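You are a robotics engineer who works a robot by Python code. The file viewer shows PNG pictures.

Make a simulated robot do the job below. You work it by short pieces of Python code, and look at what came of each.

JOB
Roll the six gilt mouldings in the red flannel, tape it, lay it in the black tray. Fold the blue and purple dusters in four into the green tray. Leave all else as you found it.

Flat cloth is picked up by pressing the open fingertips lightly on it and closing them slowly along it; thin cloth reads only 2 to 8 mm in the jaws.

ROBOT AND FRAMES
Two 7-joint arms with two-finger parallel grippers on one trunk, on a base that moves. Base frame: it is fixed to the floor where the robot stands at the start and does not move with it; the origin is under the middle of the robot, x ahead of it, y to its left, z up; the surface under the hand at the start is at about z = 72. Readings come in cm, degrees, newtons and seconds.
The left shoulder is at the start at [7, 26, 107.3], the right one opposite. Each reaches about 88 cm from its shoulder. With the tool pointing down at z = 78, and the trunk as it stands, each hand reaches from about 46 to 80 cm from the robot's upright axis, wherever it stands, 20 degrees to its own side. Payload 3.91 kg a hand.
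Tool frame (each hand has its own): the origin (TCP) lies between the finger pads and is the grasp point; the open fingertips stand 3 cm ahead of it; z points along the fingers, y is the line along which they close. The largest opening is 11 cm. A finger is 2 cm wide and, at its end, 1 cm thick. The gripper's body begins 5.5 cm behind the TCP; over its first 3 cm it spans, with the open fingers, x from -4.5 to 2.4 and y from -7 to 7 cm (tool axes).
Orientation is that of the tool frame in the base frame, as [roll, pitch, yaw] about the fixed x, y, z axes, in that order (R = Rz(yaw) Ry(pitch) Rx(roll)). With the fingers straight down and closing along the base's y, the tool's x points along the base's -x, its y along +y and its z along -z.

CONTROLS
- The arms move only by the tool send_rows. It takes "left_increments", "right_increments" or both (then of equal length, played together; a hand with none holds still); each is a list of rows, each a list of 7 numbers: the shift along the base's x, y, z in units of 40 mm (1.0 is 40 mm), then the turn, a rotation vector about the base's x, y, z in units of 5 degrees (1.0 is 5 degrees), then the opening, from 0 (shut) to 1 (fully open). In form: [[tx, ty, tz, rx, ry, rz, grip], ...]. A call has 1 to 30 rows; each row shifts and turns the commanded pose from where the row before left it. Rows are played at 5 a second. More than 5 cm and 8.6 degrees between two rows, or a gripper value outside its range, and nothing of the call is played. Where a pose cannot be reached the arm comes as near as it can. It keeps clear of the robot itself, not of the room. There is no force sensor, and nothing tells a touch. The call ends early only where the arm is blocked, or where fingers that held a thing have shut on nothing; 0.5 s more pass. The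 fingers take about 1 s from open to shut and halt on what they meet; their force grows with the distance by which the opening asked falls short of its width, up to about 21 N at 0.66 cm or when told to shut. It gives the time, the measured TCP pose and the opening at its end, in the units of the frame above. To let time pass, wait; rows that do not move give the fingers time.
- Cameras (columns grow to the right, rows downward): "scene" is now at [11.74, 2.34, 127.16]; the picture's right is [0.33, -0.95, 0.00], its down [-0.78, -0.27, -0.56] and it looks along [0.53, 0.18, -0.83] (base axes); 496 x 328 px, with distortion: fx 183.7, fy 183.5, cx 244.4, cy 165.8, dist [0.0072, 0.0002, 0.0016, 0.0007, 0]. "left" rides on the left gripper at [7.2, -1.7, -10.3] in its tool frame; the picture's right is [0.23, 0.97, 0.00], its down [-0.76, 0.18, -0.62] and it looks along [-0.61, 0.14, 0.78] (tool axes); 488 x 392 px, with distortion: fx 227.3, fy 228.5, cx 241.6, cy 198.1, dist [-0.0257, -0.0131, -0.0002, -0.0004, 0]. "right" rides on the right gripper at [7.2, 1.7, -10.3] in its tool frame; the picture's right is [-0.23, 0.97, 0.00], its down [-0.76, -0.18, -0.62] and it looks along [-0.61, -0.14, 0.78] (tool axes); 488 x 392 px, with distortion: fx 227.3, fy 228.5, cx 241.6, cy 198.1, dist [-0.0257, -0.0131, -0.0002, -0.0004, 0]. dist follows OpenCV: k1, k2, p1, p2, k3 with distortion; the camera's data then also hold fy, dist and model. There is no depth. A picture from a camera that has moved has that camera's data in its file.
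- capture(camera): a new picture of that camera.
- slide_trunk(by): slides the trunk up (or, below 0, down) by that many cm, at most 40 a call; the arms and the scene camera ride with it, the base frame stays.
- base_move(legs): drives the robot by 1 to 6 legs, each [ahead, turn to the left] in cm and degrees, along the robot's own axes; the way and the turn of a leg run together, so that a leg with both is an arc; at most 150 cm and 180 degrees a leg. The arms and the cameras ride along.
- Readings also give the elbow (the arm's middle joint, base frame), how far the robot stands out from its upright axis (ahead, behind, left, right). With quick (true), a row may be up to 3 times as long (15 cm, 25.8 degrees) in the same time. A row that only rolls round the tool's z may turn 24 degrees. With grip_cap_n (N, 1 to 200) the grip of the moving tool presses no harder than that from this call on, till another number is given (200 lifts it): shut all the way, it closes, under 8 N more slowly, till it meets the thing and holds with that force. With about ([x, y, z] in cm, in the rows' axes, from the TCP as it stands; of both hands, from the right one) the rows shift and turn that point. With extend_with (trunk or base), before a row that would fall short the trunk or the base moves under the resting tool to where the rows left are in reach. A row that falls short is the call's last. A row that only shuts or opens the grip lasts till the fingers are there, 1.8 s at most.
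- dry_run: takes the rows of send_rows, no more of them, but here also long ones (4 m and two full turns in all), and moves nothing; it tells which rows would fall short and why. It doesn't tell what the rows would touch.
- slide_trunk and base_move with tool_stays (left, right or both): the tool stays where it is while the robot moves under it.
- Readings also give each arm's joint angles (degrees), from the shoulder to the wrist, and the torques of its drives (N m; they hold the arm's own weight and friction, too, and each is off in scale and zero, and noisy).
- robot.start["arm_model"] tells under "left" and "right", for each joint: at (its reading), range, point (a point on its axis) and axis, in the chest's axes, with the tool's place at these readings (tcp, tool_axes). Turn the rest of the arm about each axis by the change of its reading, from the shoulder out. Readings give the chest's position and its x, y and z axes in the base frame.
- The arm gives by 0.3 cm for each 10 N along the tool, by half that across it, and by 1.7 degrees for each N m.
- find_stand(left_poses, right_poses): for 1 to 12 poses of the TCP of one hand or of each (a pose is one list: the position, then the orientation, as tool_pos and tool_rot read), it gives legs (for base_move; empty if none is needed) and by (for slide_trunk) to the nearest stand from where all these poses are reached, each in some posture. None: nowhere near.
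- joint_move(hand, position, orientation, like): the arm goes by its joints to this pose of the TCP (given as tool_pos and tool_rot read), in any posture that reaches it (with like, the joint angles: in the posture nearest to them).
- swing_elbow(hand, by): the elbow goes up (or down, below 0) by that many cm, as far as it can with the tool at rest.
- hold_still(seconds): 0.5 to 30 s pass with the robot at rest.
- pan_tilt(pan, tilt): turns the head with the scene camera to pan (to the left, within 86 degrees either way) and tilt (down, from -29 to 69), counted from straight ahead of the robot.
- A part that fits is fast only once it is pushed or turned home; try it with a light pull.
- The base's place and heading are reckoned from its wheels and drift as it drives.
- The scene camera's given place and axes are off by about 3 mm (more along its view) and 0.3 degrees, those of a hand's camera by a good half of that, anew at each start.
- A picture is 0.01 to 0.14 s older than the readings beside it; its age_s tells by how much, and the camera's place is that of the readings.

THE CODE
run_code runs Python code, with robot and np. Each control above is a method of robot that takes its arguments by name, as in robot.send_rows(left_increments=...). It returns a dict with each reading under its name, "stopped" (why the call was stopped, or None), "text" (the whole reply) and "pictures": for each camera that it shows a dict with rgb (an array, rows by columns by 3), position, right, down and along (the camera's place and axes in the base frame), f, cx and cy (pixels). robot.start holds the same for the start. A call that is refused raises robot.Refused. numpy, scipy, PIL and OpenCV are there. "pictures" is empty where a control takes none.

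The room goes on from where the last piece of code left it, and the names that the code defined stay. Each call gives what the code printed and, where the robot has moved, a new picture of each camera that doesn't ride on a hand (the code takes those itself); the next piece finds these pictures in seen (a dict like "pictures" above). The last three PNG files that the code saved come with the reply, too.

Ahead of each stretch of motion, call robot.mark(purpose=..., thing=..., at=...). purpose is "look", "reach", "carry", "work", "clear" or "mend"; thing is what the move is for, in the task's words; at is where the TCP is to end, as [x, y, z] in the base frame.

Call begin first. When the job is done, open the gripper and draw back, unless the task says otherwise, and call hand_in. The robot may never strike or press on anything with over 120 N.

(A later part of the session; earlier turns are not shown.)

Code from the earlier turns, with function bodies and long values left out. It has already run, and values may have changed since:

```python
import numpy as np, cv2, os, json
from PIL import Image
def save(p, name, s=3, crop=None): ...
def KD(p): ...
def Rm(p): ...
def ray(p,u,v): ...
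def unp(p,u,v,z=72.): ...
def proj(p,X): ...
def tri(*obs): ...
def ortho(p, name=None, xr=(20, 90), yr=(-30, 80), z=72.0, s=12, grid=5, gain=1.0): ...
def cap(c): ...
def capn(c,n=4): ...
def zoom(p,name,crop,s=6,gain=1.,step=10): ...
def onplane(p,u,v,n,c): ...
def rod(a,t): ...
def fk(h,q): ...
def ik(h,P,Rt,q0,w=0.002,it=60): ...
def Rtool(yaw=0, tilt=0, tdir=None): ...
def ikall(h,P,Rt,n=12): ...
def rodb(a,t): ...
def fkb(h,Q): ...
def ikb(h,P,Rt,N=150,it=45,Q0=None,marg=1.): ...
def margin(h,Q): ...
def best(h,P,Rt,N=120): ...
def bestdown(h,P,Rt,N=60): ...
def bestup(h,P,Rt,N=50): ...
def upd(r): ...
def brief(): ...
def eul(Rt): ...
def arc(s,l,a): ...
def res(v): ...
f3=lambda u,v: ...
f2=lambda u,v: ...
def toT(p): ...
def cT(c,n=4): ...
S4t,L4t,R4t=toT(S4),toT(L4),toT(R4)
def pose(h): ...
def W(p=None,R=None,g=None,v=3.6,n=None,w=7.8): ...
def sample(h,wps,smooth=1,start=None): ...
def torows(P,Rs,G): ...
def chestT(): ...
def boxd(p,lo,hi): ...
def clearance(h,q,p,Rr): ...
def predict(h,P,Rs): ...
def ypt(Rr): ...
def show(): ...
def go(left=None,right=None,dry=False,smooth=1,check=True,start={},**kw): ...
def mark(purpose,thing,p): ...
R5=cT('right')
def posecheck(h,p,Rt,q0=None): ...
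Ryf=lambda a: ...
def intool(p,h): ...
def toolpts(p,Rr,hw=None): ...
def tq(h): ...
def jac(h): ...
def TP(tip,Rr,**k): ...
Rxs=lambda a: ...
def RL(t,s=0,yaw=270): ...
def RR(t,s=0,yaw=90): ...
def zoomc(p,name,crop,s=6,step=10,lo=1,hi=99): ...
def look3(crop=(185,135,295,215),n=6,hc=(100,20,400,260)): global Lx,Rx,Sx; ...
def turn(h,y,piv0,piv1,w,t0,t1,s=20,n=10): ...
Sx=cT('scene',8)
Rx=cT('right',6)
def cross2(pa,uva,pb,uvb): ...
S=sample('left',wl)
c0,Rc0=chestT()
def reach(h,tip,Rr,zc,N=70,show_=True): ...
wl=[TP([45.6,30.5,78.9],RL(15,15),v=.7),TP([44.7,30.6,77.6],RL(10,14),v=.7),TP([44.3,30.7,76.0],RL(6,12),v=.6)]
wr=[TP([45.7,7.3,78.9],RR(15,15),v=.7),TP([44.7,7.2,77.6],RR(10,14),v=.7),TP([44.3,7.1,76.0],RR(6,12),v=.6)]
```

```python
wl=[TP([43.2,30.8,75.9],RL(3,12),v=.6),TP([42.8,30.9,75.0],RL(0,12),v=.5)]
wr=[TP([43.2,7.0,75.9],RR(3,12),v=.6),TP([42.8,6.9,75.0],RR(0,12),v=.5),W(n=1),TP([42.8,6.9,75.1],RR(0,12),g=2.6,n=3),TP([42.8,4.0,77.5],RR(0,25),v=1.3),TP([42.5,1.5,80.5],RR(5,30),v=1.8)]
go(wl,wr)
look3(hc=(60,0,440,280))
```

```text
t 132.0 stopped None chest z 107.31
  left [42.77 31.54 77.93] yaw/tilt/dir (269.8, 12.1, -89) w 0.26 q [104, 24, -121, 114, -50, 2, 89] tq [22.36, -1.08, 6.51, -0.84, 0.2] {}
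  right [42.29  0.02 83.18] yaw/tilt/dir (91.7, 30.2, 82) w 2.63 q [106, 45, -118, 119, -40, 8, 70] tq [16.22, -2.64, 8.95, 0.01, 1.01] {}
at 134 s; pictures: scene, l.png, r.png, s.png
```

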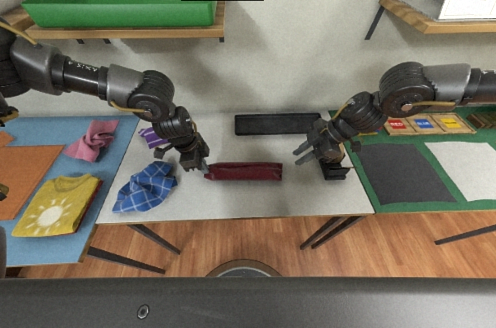

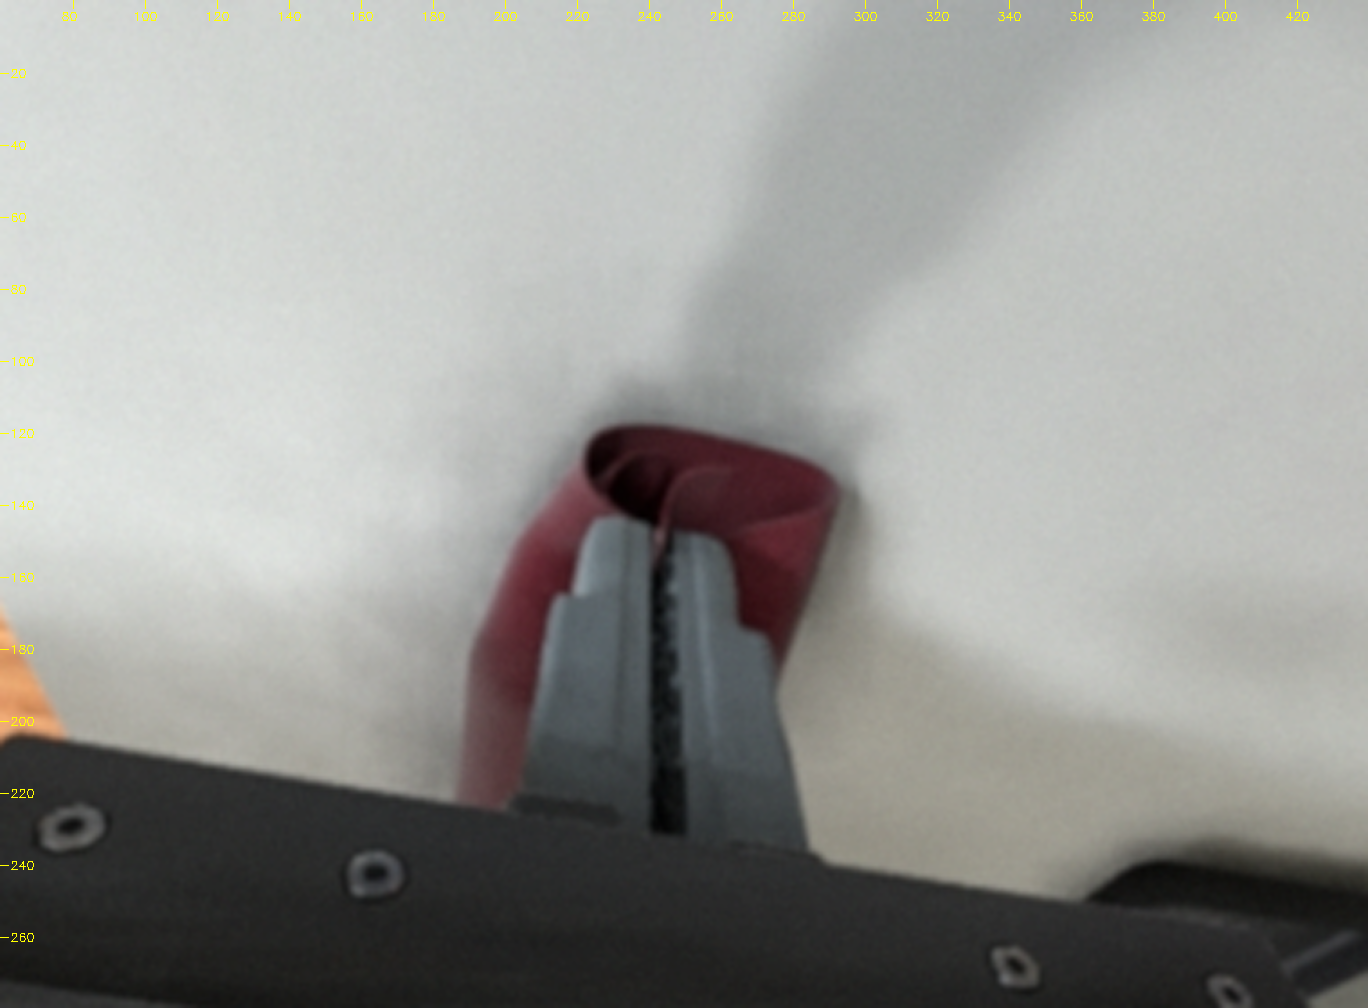

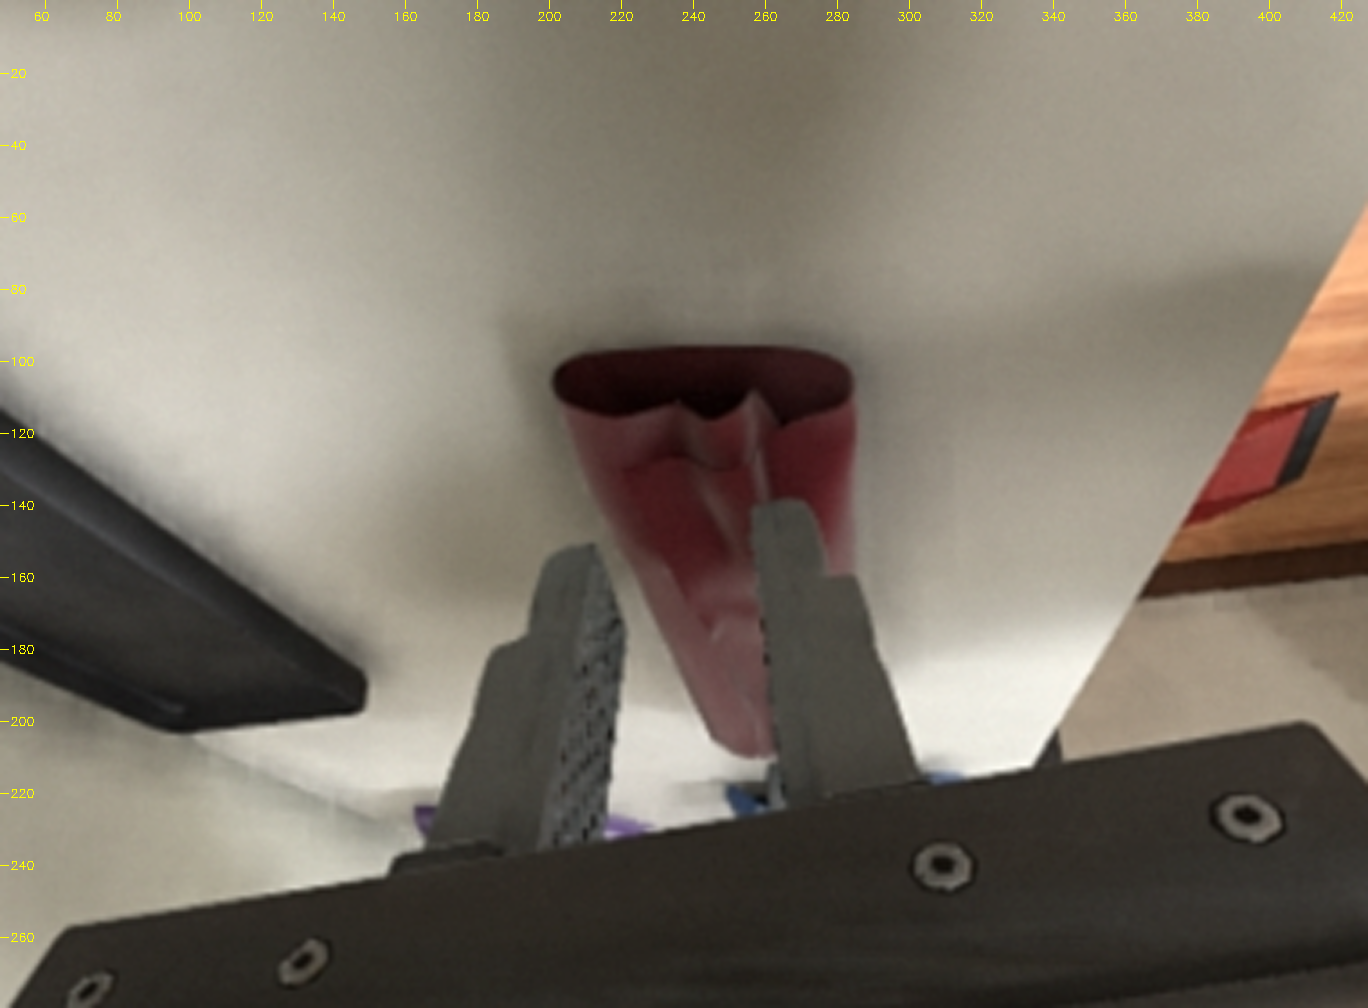

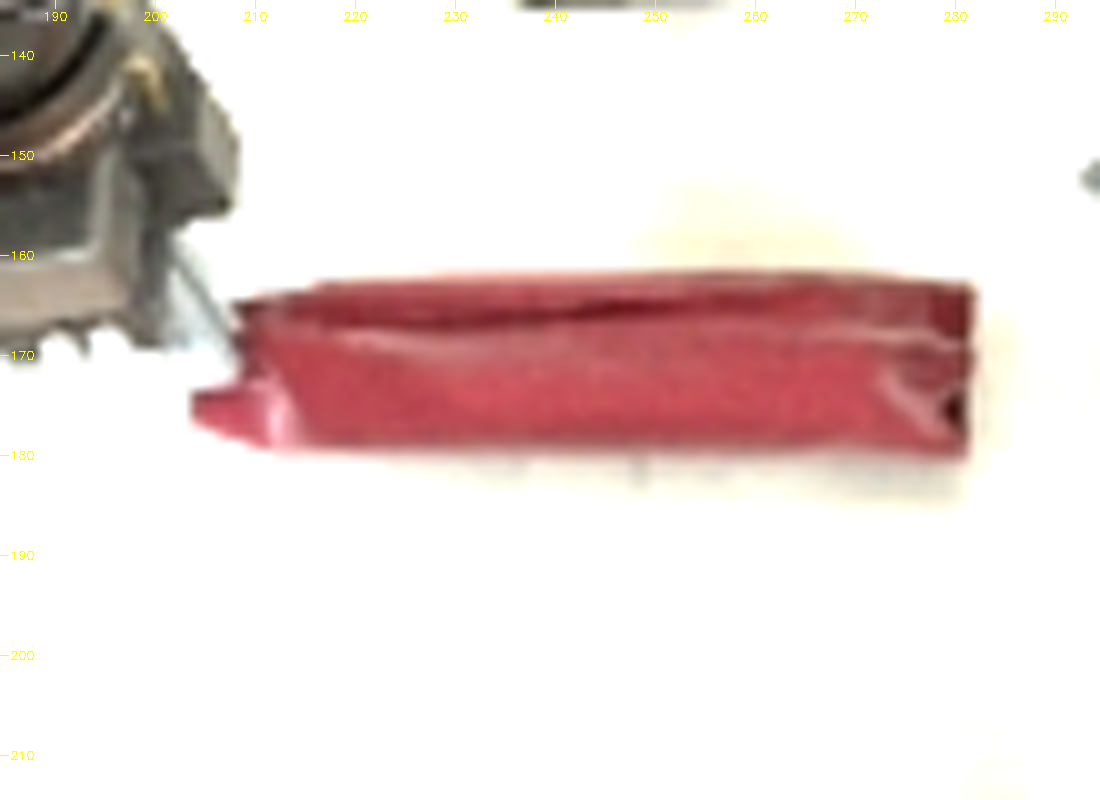

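```python
S_low=Sx;R_low=Rx
mark('reach','tape strip',[35.3,-13.15,85.2])
r=upd(robot.slide_trunk(by=18,tool_stays='both'));show()
Rg=RR(40,0)
d=Rg[:,2];root=np.array([40.4,-13.0,79.1]);tipT=root-6.9*d;print(tipT)
pre=tipT-3.0*d
wr=[TP([39,-2,86],RR(22,18),v=2.5),TP(pre+np.array([0,0,.5]),Rg,g=3.2,v=2.5)]
go(None,wr,dry=True)
```

```text
t 136.7 stopped None chest z 125.22
  left [42.74 31.52 77.85] yaw/tilt/dir (269.7, 12.1, -89) w 0.26 q [83, 20, -128, 96, -38, -8, 75] tq [23.11, -0.18, 6.12, 0.77, 0.33] {}
  right [42.25 -0.01 83.11] yaw/tilt/dir (91.6, 30.2, 82) w 2.63 q [84, 40, -124, 104, -26, -1, 54] tq [16.88, 0.78, 7.91, 2.19, 0.99] {}
[ 35.96 -13.    84.39]
rows {'right': 9}
 pred right err 0.0 margin 2 {} q [56, 69, -104, 142, -9, -71, 12]
every row is in reach
at 137 s; pictures: scene
```

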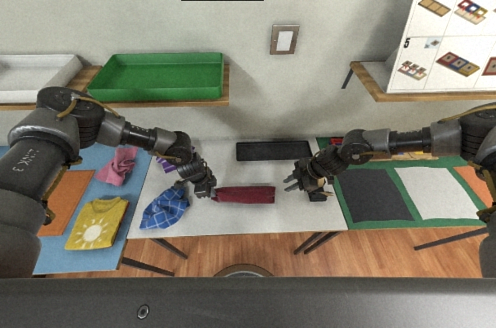

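```python
pre=tipT-1.6*d
wr=[TP([38.5,-2.5,85.5],RR(24,17),v=2.5),TP([35,-10.5,86.6],RR(38,3),g=3.2,v=2.5),TP(pre,Rg,v=1.3)]
go(None,wr)
R21=cT('right',6);zoom(R21,'r.png',(100,0,400,260),4,1.5,20)
S21=cT('scene',6);save(S21,'s.png',3)
```

```text
t 139.4 stopped None chest z 125.29
  left [42.76 31.54 77.89] yaw/tilt/dir (269.8, 12.1, -89) w 0.26 q [83, 20, -128, 96, -38, -8, 75] tq [22.19, -0.5, 5.76, 0.94, 0.25] {}
  right [ 33.09 -13.01  87.93] yaw/tilt/dir (90.0, 40.0, 0) w 3.29 q [50, 68, -101, 139, -1, -69, 3] tq [7.33, 6.66, 6.43, 5.82, 1.13] {}
at 139 s; pictures: scene, r.png, s.png
```

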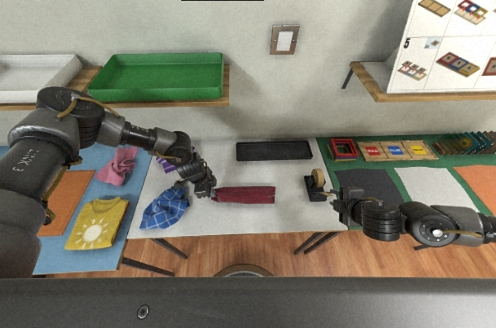

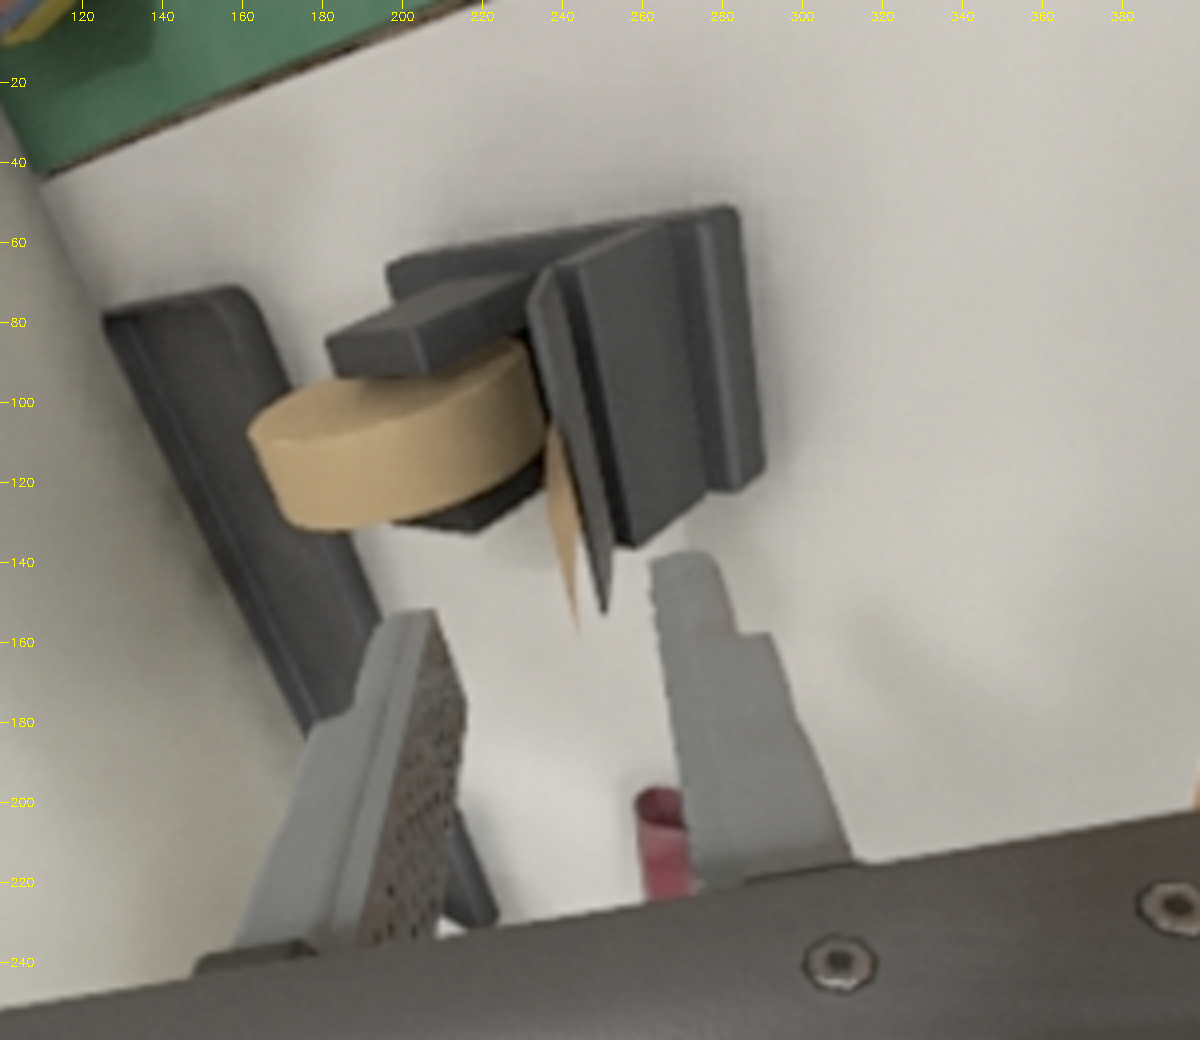

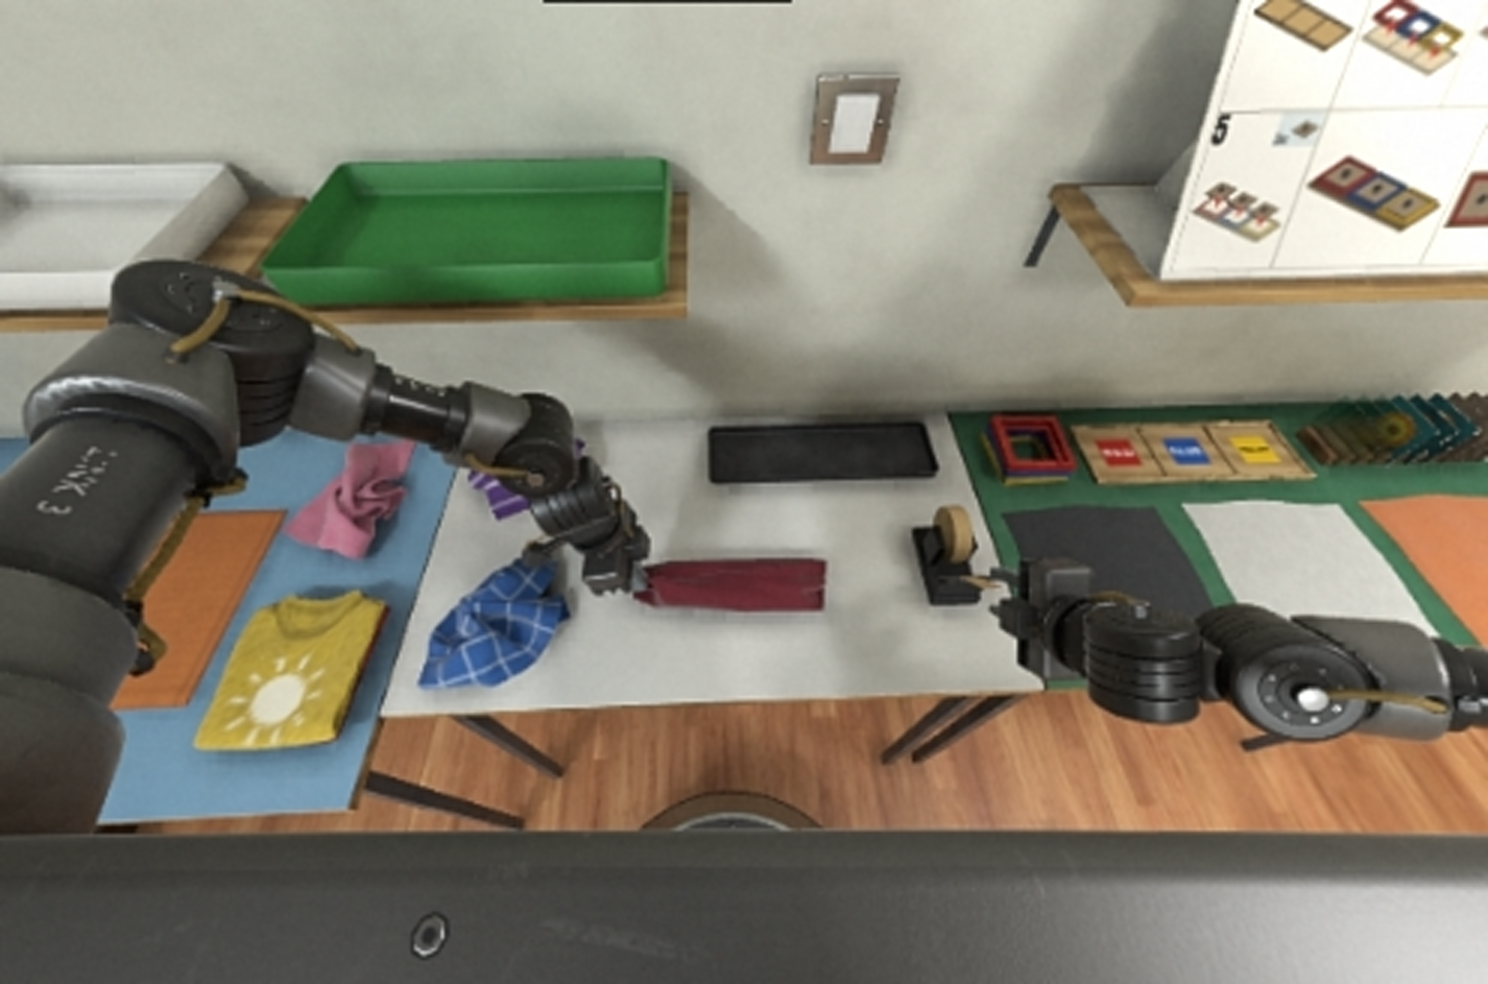

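```python
print('tipL',tri((R21,243.8,158),(R4t,320,142)))
print('tipR',tri((R21,236,127),(R5,*f2(953,489))))
print('rootR',tri((R21,237,105),(R5,*f2(907,287)),(R4t,331.5,87.5)))
print('ledge top L',tri((R21,250.5,153),(R5,*f2(788,343)),(R4t,294.3,105.7)))
print('pred',proj(R21,[tipT+[0,1.25,0],tipT-[0,1.25,0],root+[0,1.25,0],root-[0,1.25,0]]))
zoom(R21,'r.png',(215,60,275,170),9,1.5,10)
zoom(S21,'s.png',(70,40,245,120),7,1.3,10)
print('shelf corner',tri((S21,*f3(687,303)),(S4t,*f3(670,84))))
```

```text
tipL (array([ 36.15, -12.12,  84.23]), [0.18, 0.18])
tipR (array([ 35.98, -14.63,  84.29]), [0.2, 0.2])
rootR (array([ 40.5 , -14.17,  79.23]), [0.12, 0.14, 0.03])
ledge top L (array([39.12, -9.78, 80.32]), [0.26, 0.13, 0.15])
pred [[246.83 165.59]
 [239.04 134.57]
 [245.52 129.62]
 [239.66 104.14]]
shelf corner (array([ 54.32,  22.39, 112.04]), [0.04, 0.04])
at 139 s; pictures: r.png, s.png
```

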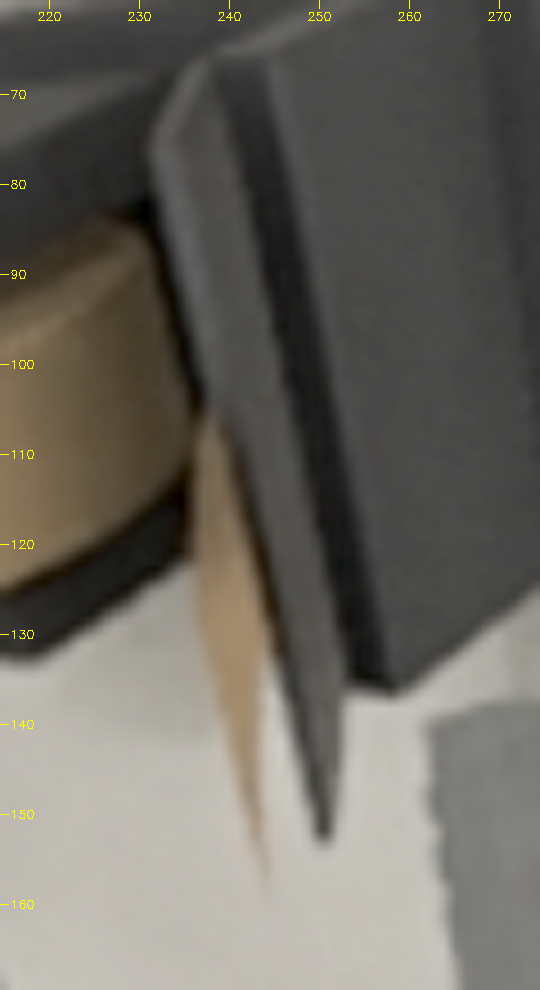

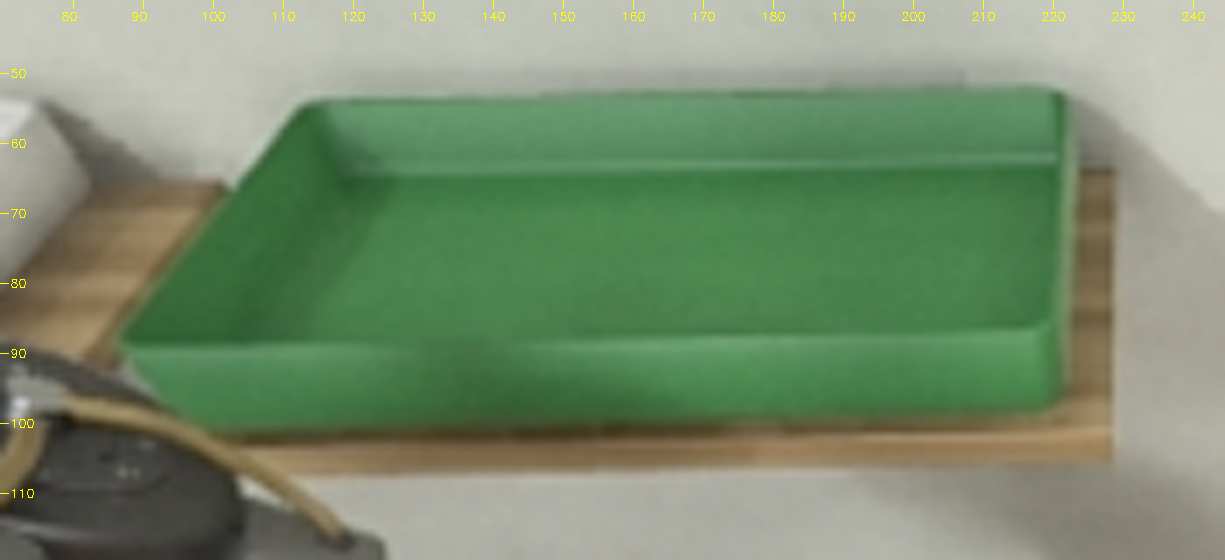

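```python
go(None,[TP([37.2,-13.2,83.15],Rg,v=1),W(n=1),W(g=0)],smooth=0)
R22=cT('right',4);zoom(R22,'r.png',(140,0,340,240),4,1.5,20);
```

```text
t 141.2 stopped None chest z 125.29
  left [42.75 31.52 77.91] yaw/tilt/dir (269.8, 12.1, -89) w 0.26 q [83, 20, -128, 96, -38, -8, 75] tq [22.54, 0.23, 5.63, 0.64, 0.14] {}
  right [ 35.28 -13.19  85.43] yaw/tilt/dir (90.0, 40.0, 0) w 0.15 q [50, 66, -100, 132, -1, -65, 3] tq [8.31, 6.85, 6.21, 5.92, 1.15] {}
at 141 s; pictures: scene, r.png
```

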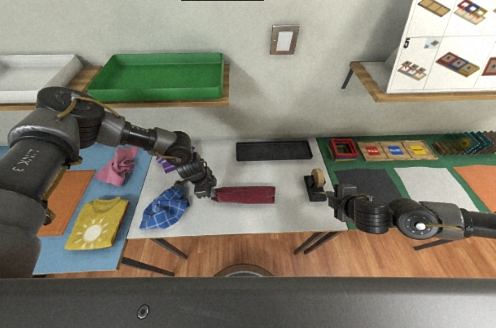

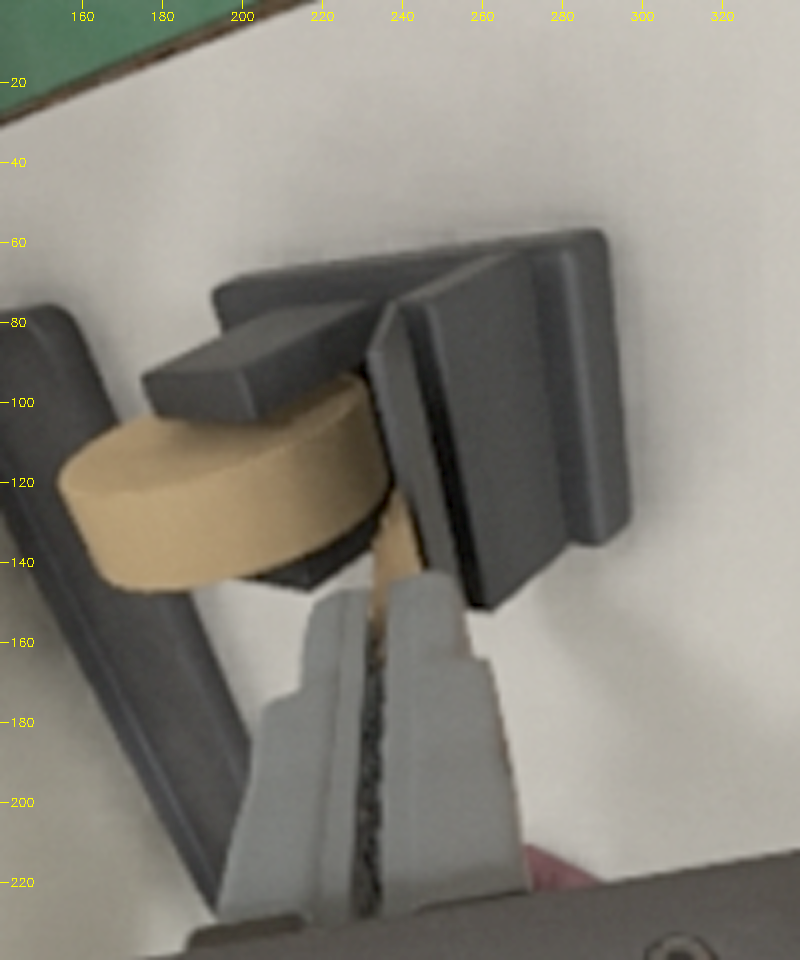

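```python
mark('work','peel the tape strip off the dispenser',[38.9,-13.2,90])
wr=[TP([38.25,-13.2,83.95],RR(27,0),v=.5,w=5),TP([39.4,-13.2,84.7],RR(16,0),v=.5,w=5),TP([39.7,-13.2,85.8],RR(13,0),v=.4),TP([39.6,-13.2,87.5],RR(13,0),v=.8)]
go(None,wr)
R23=cT('right',4);zoom(R23,'r.png',(140,0,340,240),4,1.5,20);
S23=cT('scene',6);zoom(S23,'s.png',(200,130,380,230),6,1.3,10);
```

```text
t 144.7 stopped None chest z 125.29
  left [42.73 31.54 77.91] yaw/tilt/dir (269.8, 12.1, -89) w 0.26 q [83, 20, -128, 96, -38, -8, 75] tq [22.67, 0.1, 5.91, 0.49, 0.21] {}
  right [ 38.82 -13.2   90.53] yaw/tilt/dir (90.1, 13.5, -1) w 0.15 q [86, 51, -105, 124, -71, -25, 68] tq [14.46, 0.33, 7.55, 2.23, 0.01] {}
at 145 s; pictures: scene, r.png, s.png
```

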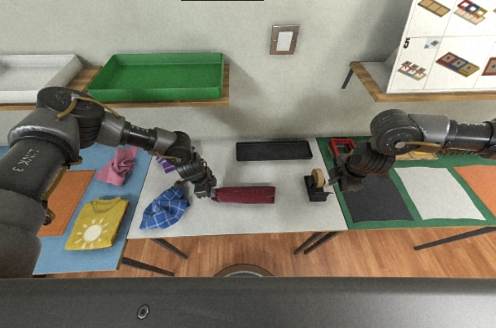

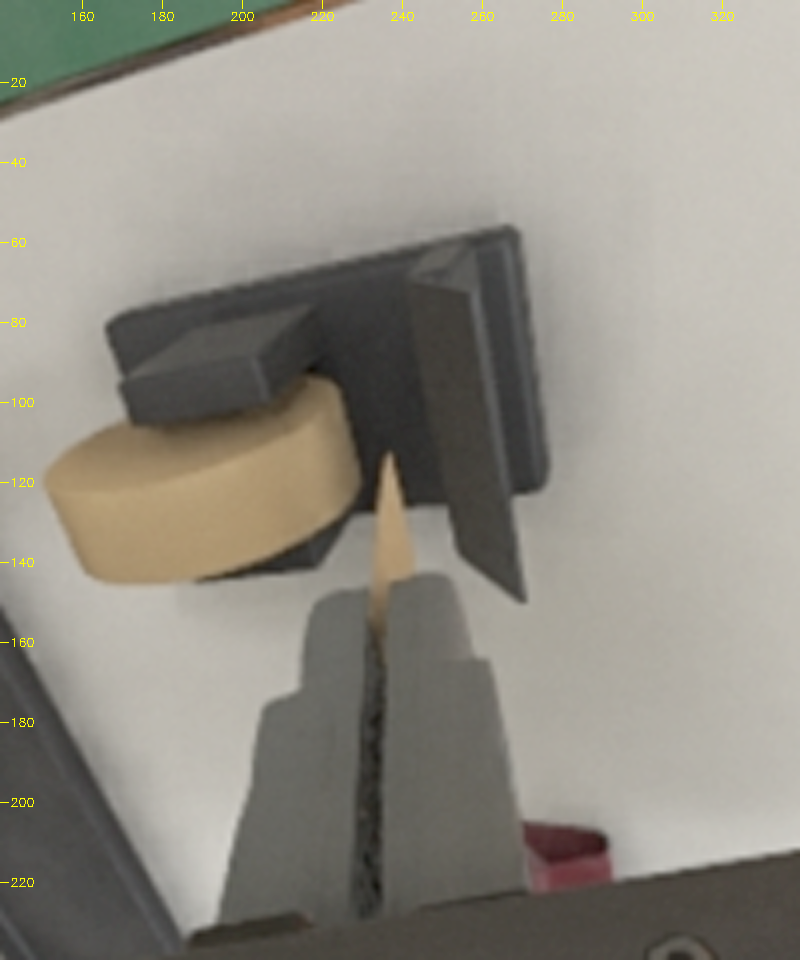

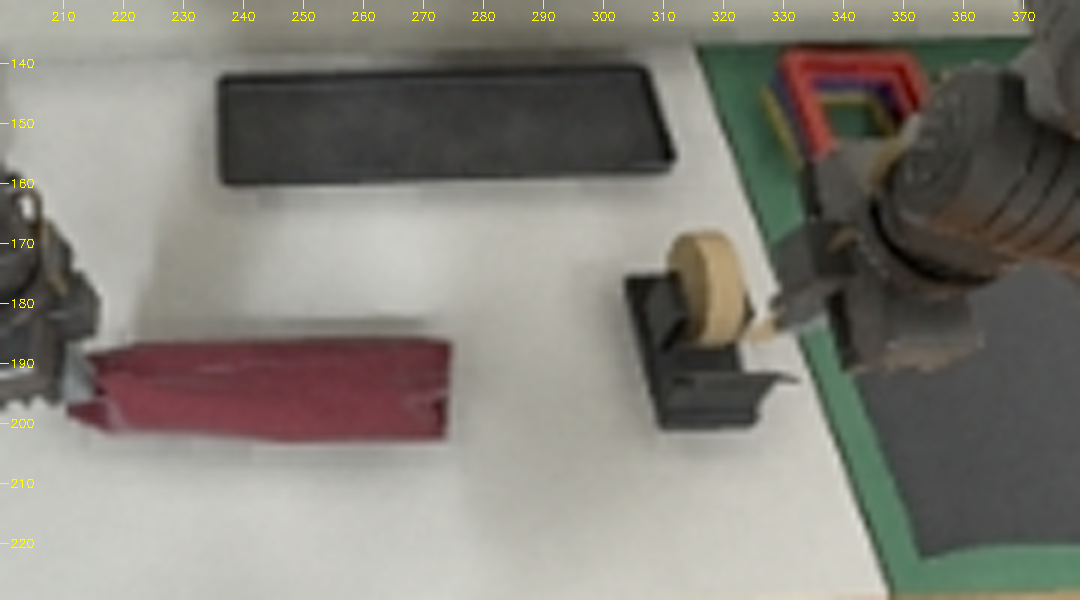

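```python
S23=cT('scene',16)
zoomc(S23,'s.png',(205,175,285,212),14,5)
zoomc(S21,'s2.png',(205,175,285,212),14,5)
print(S23['position'])
for nm,p,uv,z in [('near',S23,(245,202.7),73.2),('far',S23,(245,185.8),74.5),('seam',S23,(240,191.5),75.5),('near0',S_low,(240,179.7),73.2),('far0',S_low,(240,161.8),74.5),('seam0',S_low,(240,166),75.5)]:print(nm,unp(p,*uv,z))
Rc_=intool(R23,'right')
print(onplane(Rc_,236.5,112,np.array([1.,0,0]),1.25))
```

```text
[  7.4   19.45 145.3 ]
near [38.97 18.08 73.2 ]
far [46.29 17.8  74.5 ]
seam [43.09 20.04 75.5 ]
near0 [39.57 19.81 73.2 ]
far0 [46.2  19.64 74.5 ]
seam0 [43.67 19.67 75.5 ]
[ 1.25 -0.21  9.51]
at 145 s; pictures: s.png, s2.png
```

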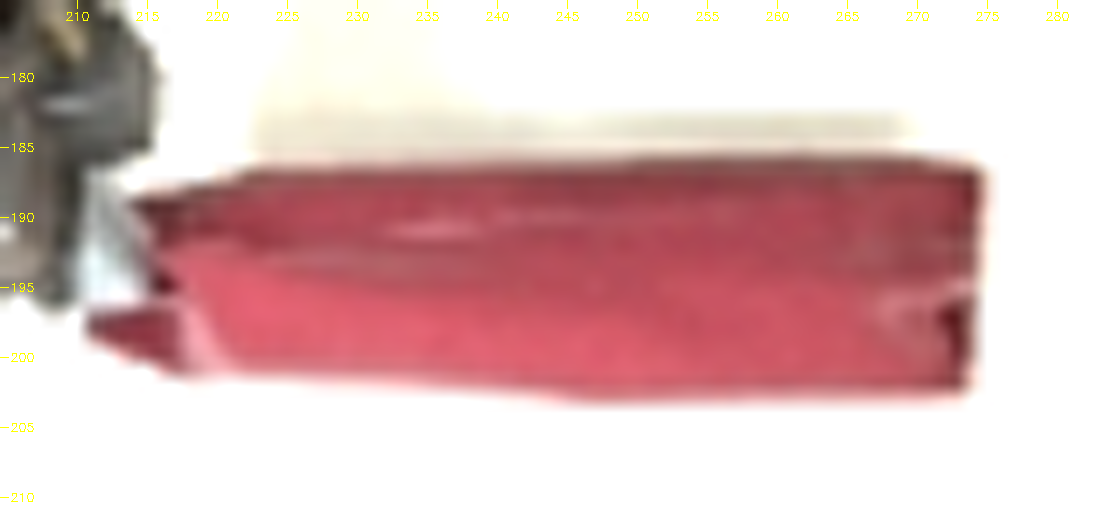

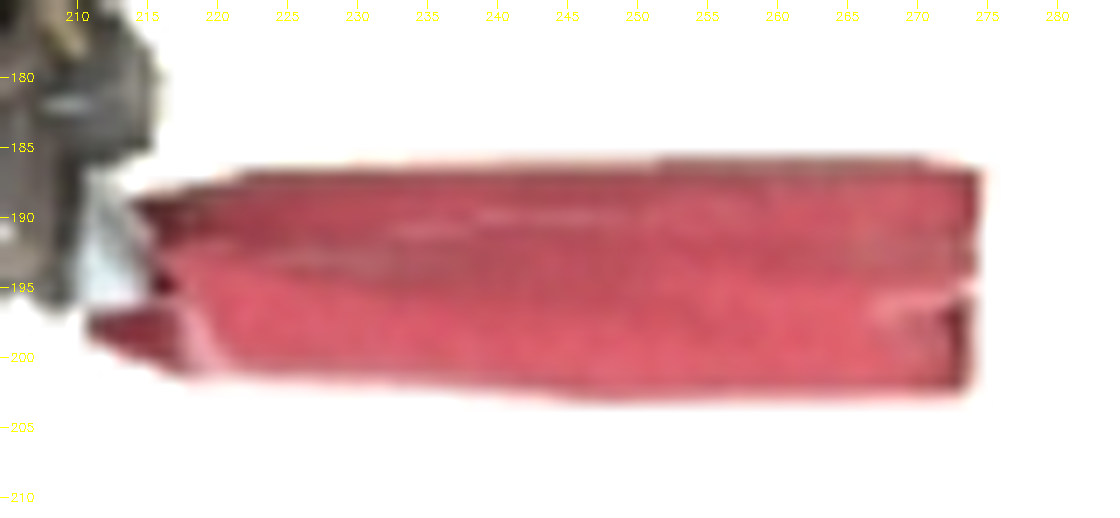

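```python
Rlay=RR(62,4)
wl=[TP([42.8,30.9,75.1],RL(0,12),g=2.4,n=3),TP([42.9,32.3,77.6],RL(0,18),v=1.2),TP([45.5,28,80],RL(-5,28),g=0,v=2),TP([46,24.5,80],RL(-8,32),v=2)]
wr=[TP([38.5,-8,88],RR(25,3),v=2.5),TP([39.5,8,85],RR(50,5),v=3),TP([41,18.5,81.5],Rlay,v=2.5)]
go(wl,wr,dry=True)
```

```text
rows {'left': 11, 'right': 14}
 pred left err 0.0 margin 18 {'shelfL': 2.3, 'tray': 4.5} q [82, 23, -121, 88, -29, 13, 71]
 pred right err 4.3 margin 2 {} q [78, -21, -143, 102, -82, -70, 142]
right hand would fall short: row 8, 9, 10, 11, 12, 13, 14 (row 8: joint 3, 5 at its end (1 is at the shoulder); short by 2.7 cm and 4.0 degrees; another posture of the arm reaches the last pose; with extend_with the robot looks for a place from which the rows are in reach)
at 145 s; pictures: scene
```

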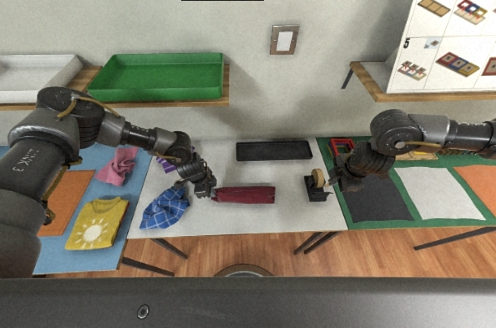

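```python
Rz=lambda a:rod(np.array([0,0,1.]),np.radians(a))
for yaw in (0,8):
    Rlay=Rz(yaw)@RR(62,0)
    wr=[TP([39,-8,88],RR(22,16),v=2.5),TP([40,6,85],RR(45,25),v=3),TP([40.6,15,82.5],RR(60,18),v=3),TP([41,18.5,81.5],Rlay,v=2.5)]
    go(wl,wr,dry=True)
```

```text
rows {'left': 11, 'right': 15}
 pred left err 0.0 margin 18 {'shelfL': 2.3, 'tray': 4.5} q [82, 23, -121, 88, -29, 13, 71]
 pred right err 0.0 margin 2 {} q [8, -1, -75, 100, 82, -38, -104]
every row is in reach
rows {'left': 11, 'right': 14}
 pred left err 0.0 margin 18 {'shelfL': 2.3, 'tray': 4.5} q [82, 23, -121, 88, -29, 13, 71]
 pred right err 0.0 margin 2 {} q [16, 6, -86, 104, 81, -46, -97]
every row is in reach
at 145 s; pictures: scene
```

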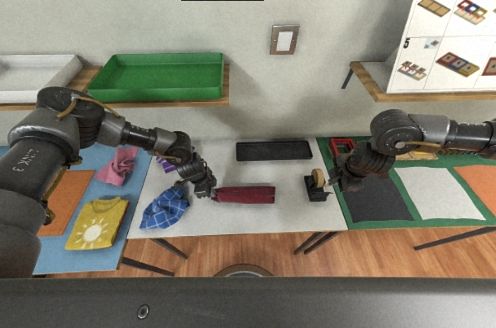

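```python
for sc in (0.6,1.0):
    Rlay=Rz(6)@RR(62,0)
    wr=[TP([39,-8,88],RR(22,16*sc),v=2.5),TP([40,6,85],RR(45,25*sc),v=3),TP([40.6,15,82.5],RR(60,18*sc),v=3),TP([41,18.5,81.5],Rlay,v=2.5)]
    wr2=[TP([41.2,18.5,78.5],Rlay,v=3),TP([40.6,18.5,76.6],Rz(6)@RR(68,0),v=3),W(n=2)]
    wl2=[W(n=4),TP([45.3,19.4,78],RL(-10,32),v=4),TP([45.3,19.2,75.5],RL(-10,32),v=3),TP([43,19.2,75.8],RL(-10,32),v=3)]
    go(wl+wl2,wr+wr2,dry=True)
```

```text
rows {'left': 19, 'right': 18}
 pred left err 0.0 margin 18 {'shelfL': 2.3, 'tray': 4.5} q [76, 16, -120, 83, -28, 10, 73]
 pred right err 0.0 margin 2 {'table': 2.6} q [14, 6, -89, 90, 76, -35, -80]
every row is in reach
rows {'left': 19, 'right': 19}
 pred left err 0.0 margin 18 {'shelfL': 2.3, 'tray': 4.5} q [76, 16, -120, 83, -28, 10, 73]
 pred right err 0.0 margin 2 {'table': 2.6} q [14, 6, -90, 90, 76, -35, -80]
every row is in reach
at 145 s; pictures: scene
```

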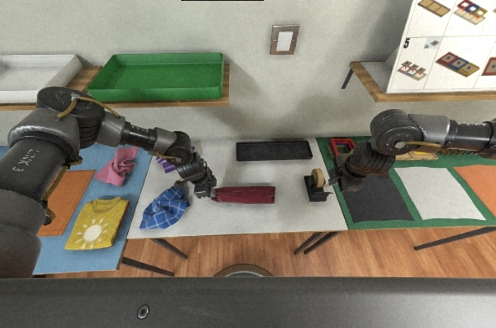

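```python
sc=.8
wr=[TP([39,-8,88],RR(22,16*sc),v=2.5),TP([40,6,85],RR(45,25*sc),v=3),TP([40.6,15,82.5],RR(60,18*sc),v=3),TP([41,18.5,81.5],Rlay,v=2.5)]
mark('carry','tape strip to the flannel seam',[38.4,18.2,82.9])
go(wl,wr)
L24=cT('left',6);R24=cT('right',6);S24=cT('scene',8)
zoomc(L24,'l.png',(60,0,400,260),3.4,20);zoomc(R24,'r.png',(88,0,428,260),3.4,20);zoomc(S24,'s.png',(200,165,290,220),12,5);
```

```text
t 147.8 stopped None chest z 125.32
  left [46.39 26.08 82.53] yaw/tilt/dir (272.6, 32.9, -103) w 0.0 q [80, 24, -116, 87, -33, 12, 69] tq [23.1, -0.29, 7.23, 0.24, 0.75] {'shelfL': 2.1, 'tray': 4.3}
  right [38.44 18.29 82.81] yaw/tilt/dir (96.0, 61.6, 6) w 0.15 q [10, 4, -78, 104, 77, -42, -101] tq [6.3, -5.84, 1.54, 7.75, -0.36] {}
at 148 s; pictures: scene, l.png, r.png, s.png
```

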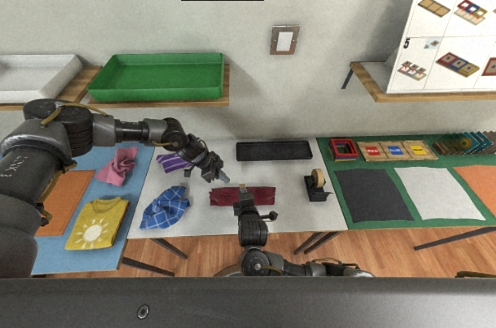

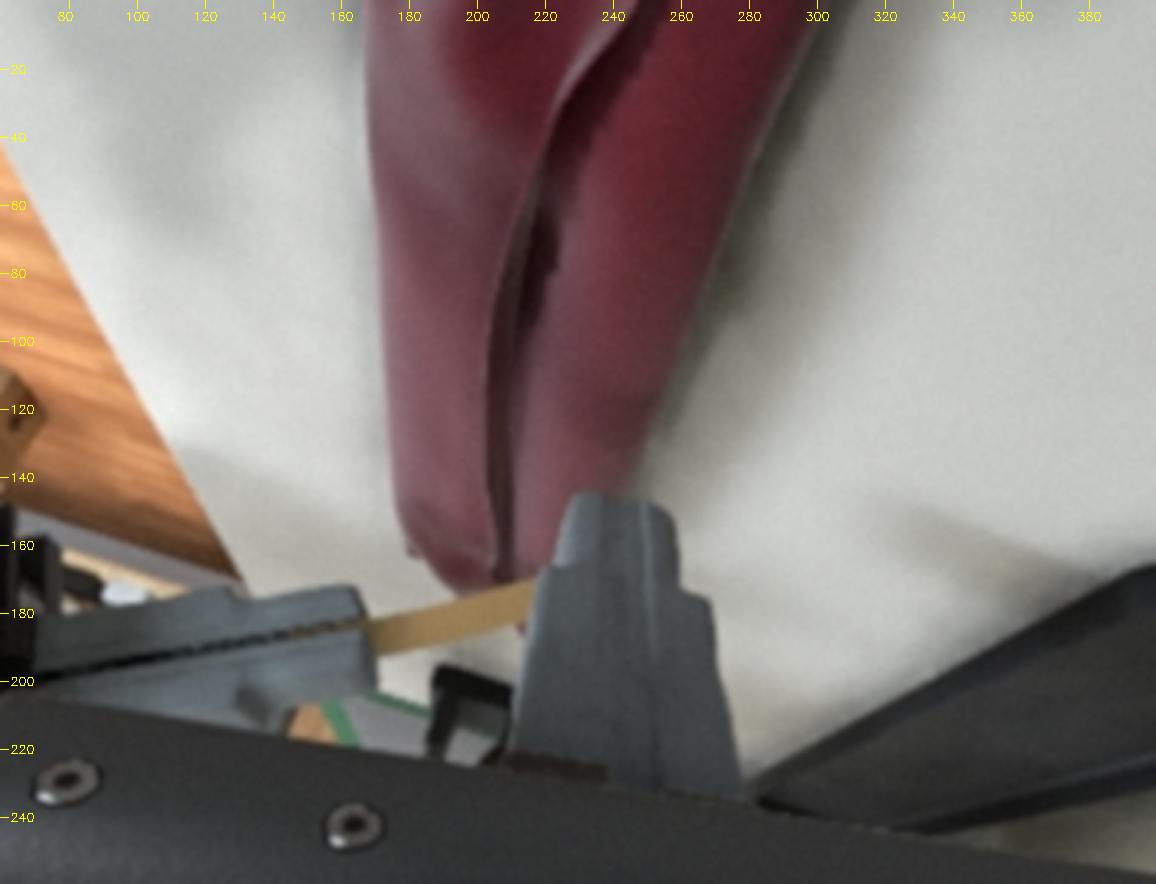

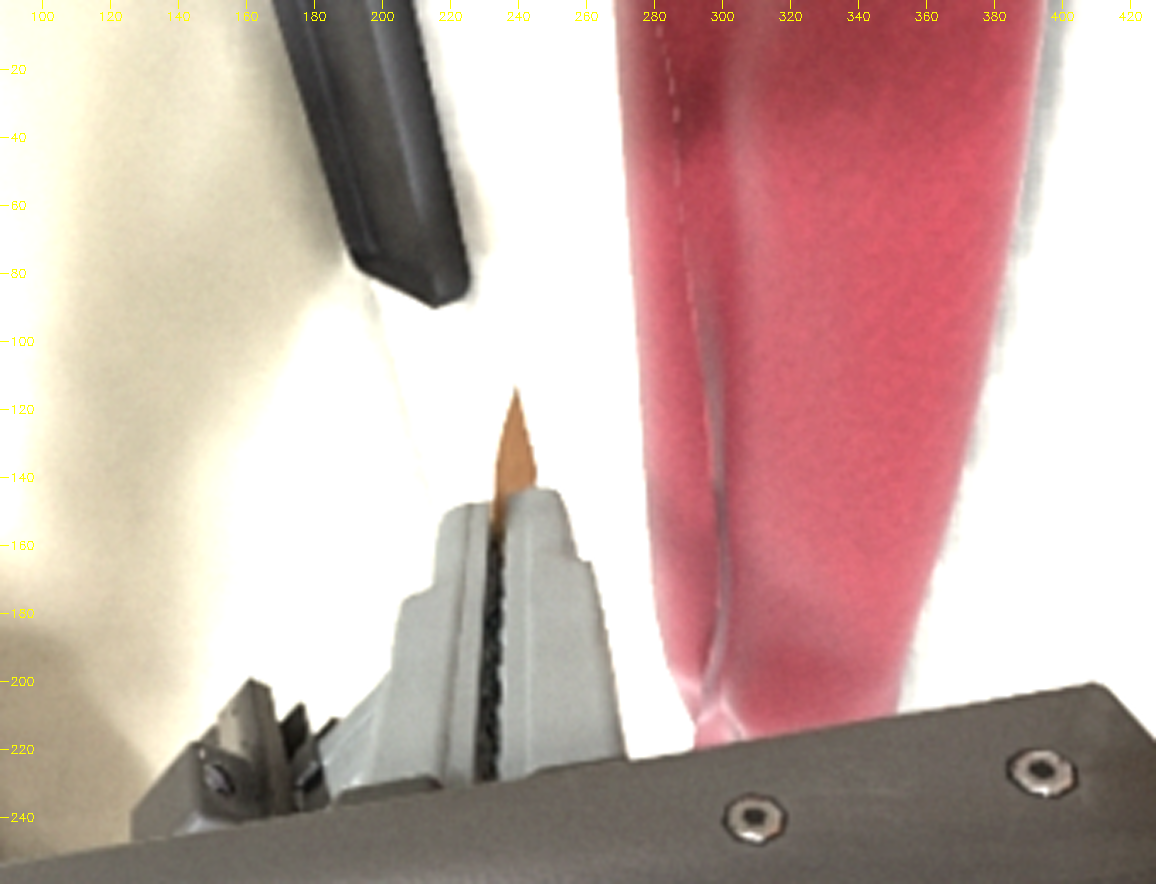

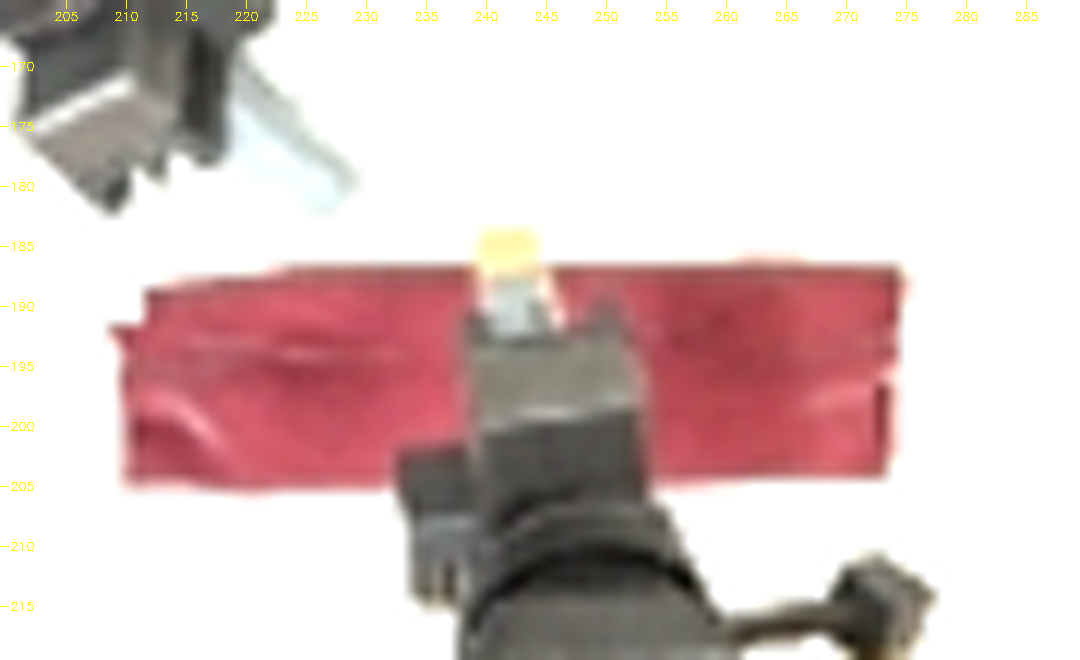

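```python
print(L24['position'],R24['position'])
for a,b in [((207,100),(298,130)),((212,80),(300,170)),((205,125),(292,90))]:
    print('edge',cross2(L24,a,R24,b))
print('strip end',tri((R24,239.3,113.5),(S24,244.7,183.7)),tri((R24,245.5,138),(S24,239.5,183.7)))
def planeXZ(p,uv):
    o,d=ray(p,*uv);return o[[0,2]],d[[0,2]]/np.linalg.norm(d[[0,2]])
im=np.full((500,900,3),255,np.uint8);T=lambda x,z:(int((x-34)*55),int((80-z)*55))
for p,uvs,col in [(L24,[(173,90),(264,90),(207,100),(216,100)],(255,0,0)),(R24,[(276,110),(378,110),(296,110),(306,110)],(0,0,255)),(S24,[(230,205),(235,186.5),(228,193.5)],(0,150,0))]:
    for uv in uvs:
        o,d=planeXZ(p,uv);cv2.line(im,T(*o),T(*(o+d*100)),col,1,cv2.LINE_AA)
for x in range(35,51): cv2.line(im,T(x,72.1),T(x,71.9),(0,0,0));cv2.putText(im,str(x),T(x-.2,71.5),0,.45,(0,0,0))
for z in range(72,80): cv2.putText(im,str(z),T(34.1,z),0,.45,(0,0,0));cv2.line(im,T(34.5,z),T(51,z),(220,220,220))
Image.fromarray(im).save('x.png')
```

```text
[45.44 37.68 87.63] [29.41  9.96 86.21]
edge (array([42.34, 23.67, 75.6 ]), array([42.34, 19.1 , 75.6 ]))
edge (array([42.49, 25.36, 75.29]), array([42.49, 23.3 , 75.29]))
edge (array([42.45, 21.14, 75.99]), array([42.45, 15.95, 75.99]))
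strip end (array([45.17, 17.7 , 78.82]), [0.35, 0.35]) (array([45.33, 19.94, 78.63]), [0.28, 0.28])
at 148 s; pictures: x.png
```

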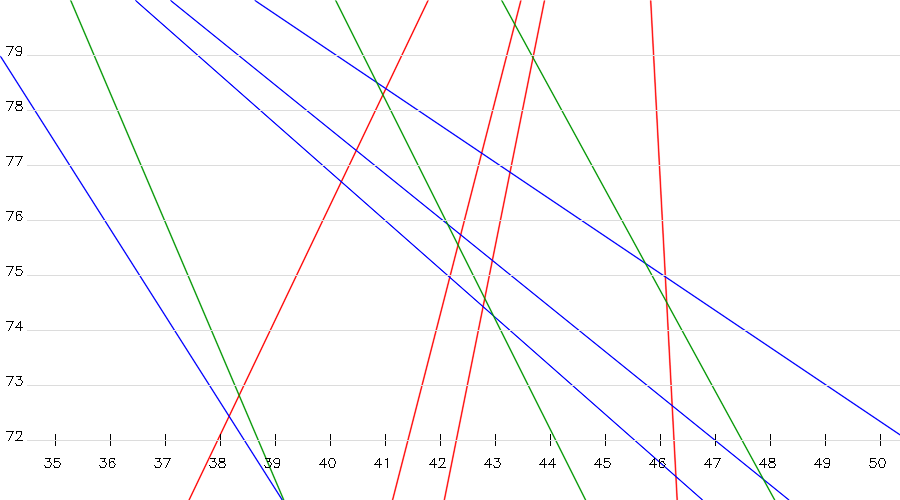

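```python
mark('work','tape the flannel roll',[37.7,18.2,77.4])
wr=[TP([40.9,18.6,78.4],Rz(5)@RR(64,0),v=1.3),TP([40.55,18.6,76.4],Rz(5)@RR(70,0),v=.6)]
go(None,wr,dry=True)
go(None,wr)
L25=cT('left',6);R25=cT('right',6);S25=cT('scene',8)
zoom(L25,'l.png',(130,40,300,200),6,1.5,10);zoom(R25,'r.png',(160,40,340,220),5,1.5,10);zoom(S25,'s.png',(200,165,290,220),12,1.3,5);
```

```text
rows {'right': 7}
 pred right err 0.0 margin 7 {'table': 2.0} q [9, 5, -82, 89, 71, -27, -82]
every row is in reach
t 149.5 stopped None chest z 125.27
  left [46.39 26.09 82.53] yaw/tilt/dir (272.6, 32.9, -103) w 0.0 q [80, 24, -116, 87, -33, 12, 69] tq [23.57, -0.25, 7.46, 0.68, 0.7] {'shelfL': 2.2, 'tray': 4.4}
  right [37.72 18.29 77.45] yaw/tilt/dir (94.7, 69.8, 5) w 0.15 q [6, 4, -77, 90, 68, -26, -84] tq [5.08, -5.43, 1.28, 7.9, 0.1] {'table': 2.1}
at 150 s; pictures: scene, l.png, r.png, s.png
```

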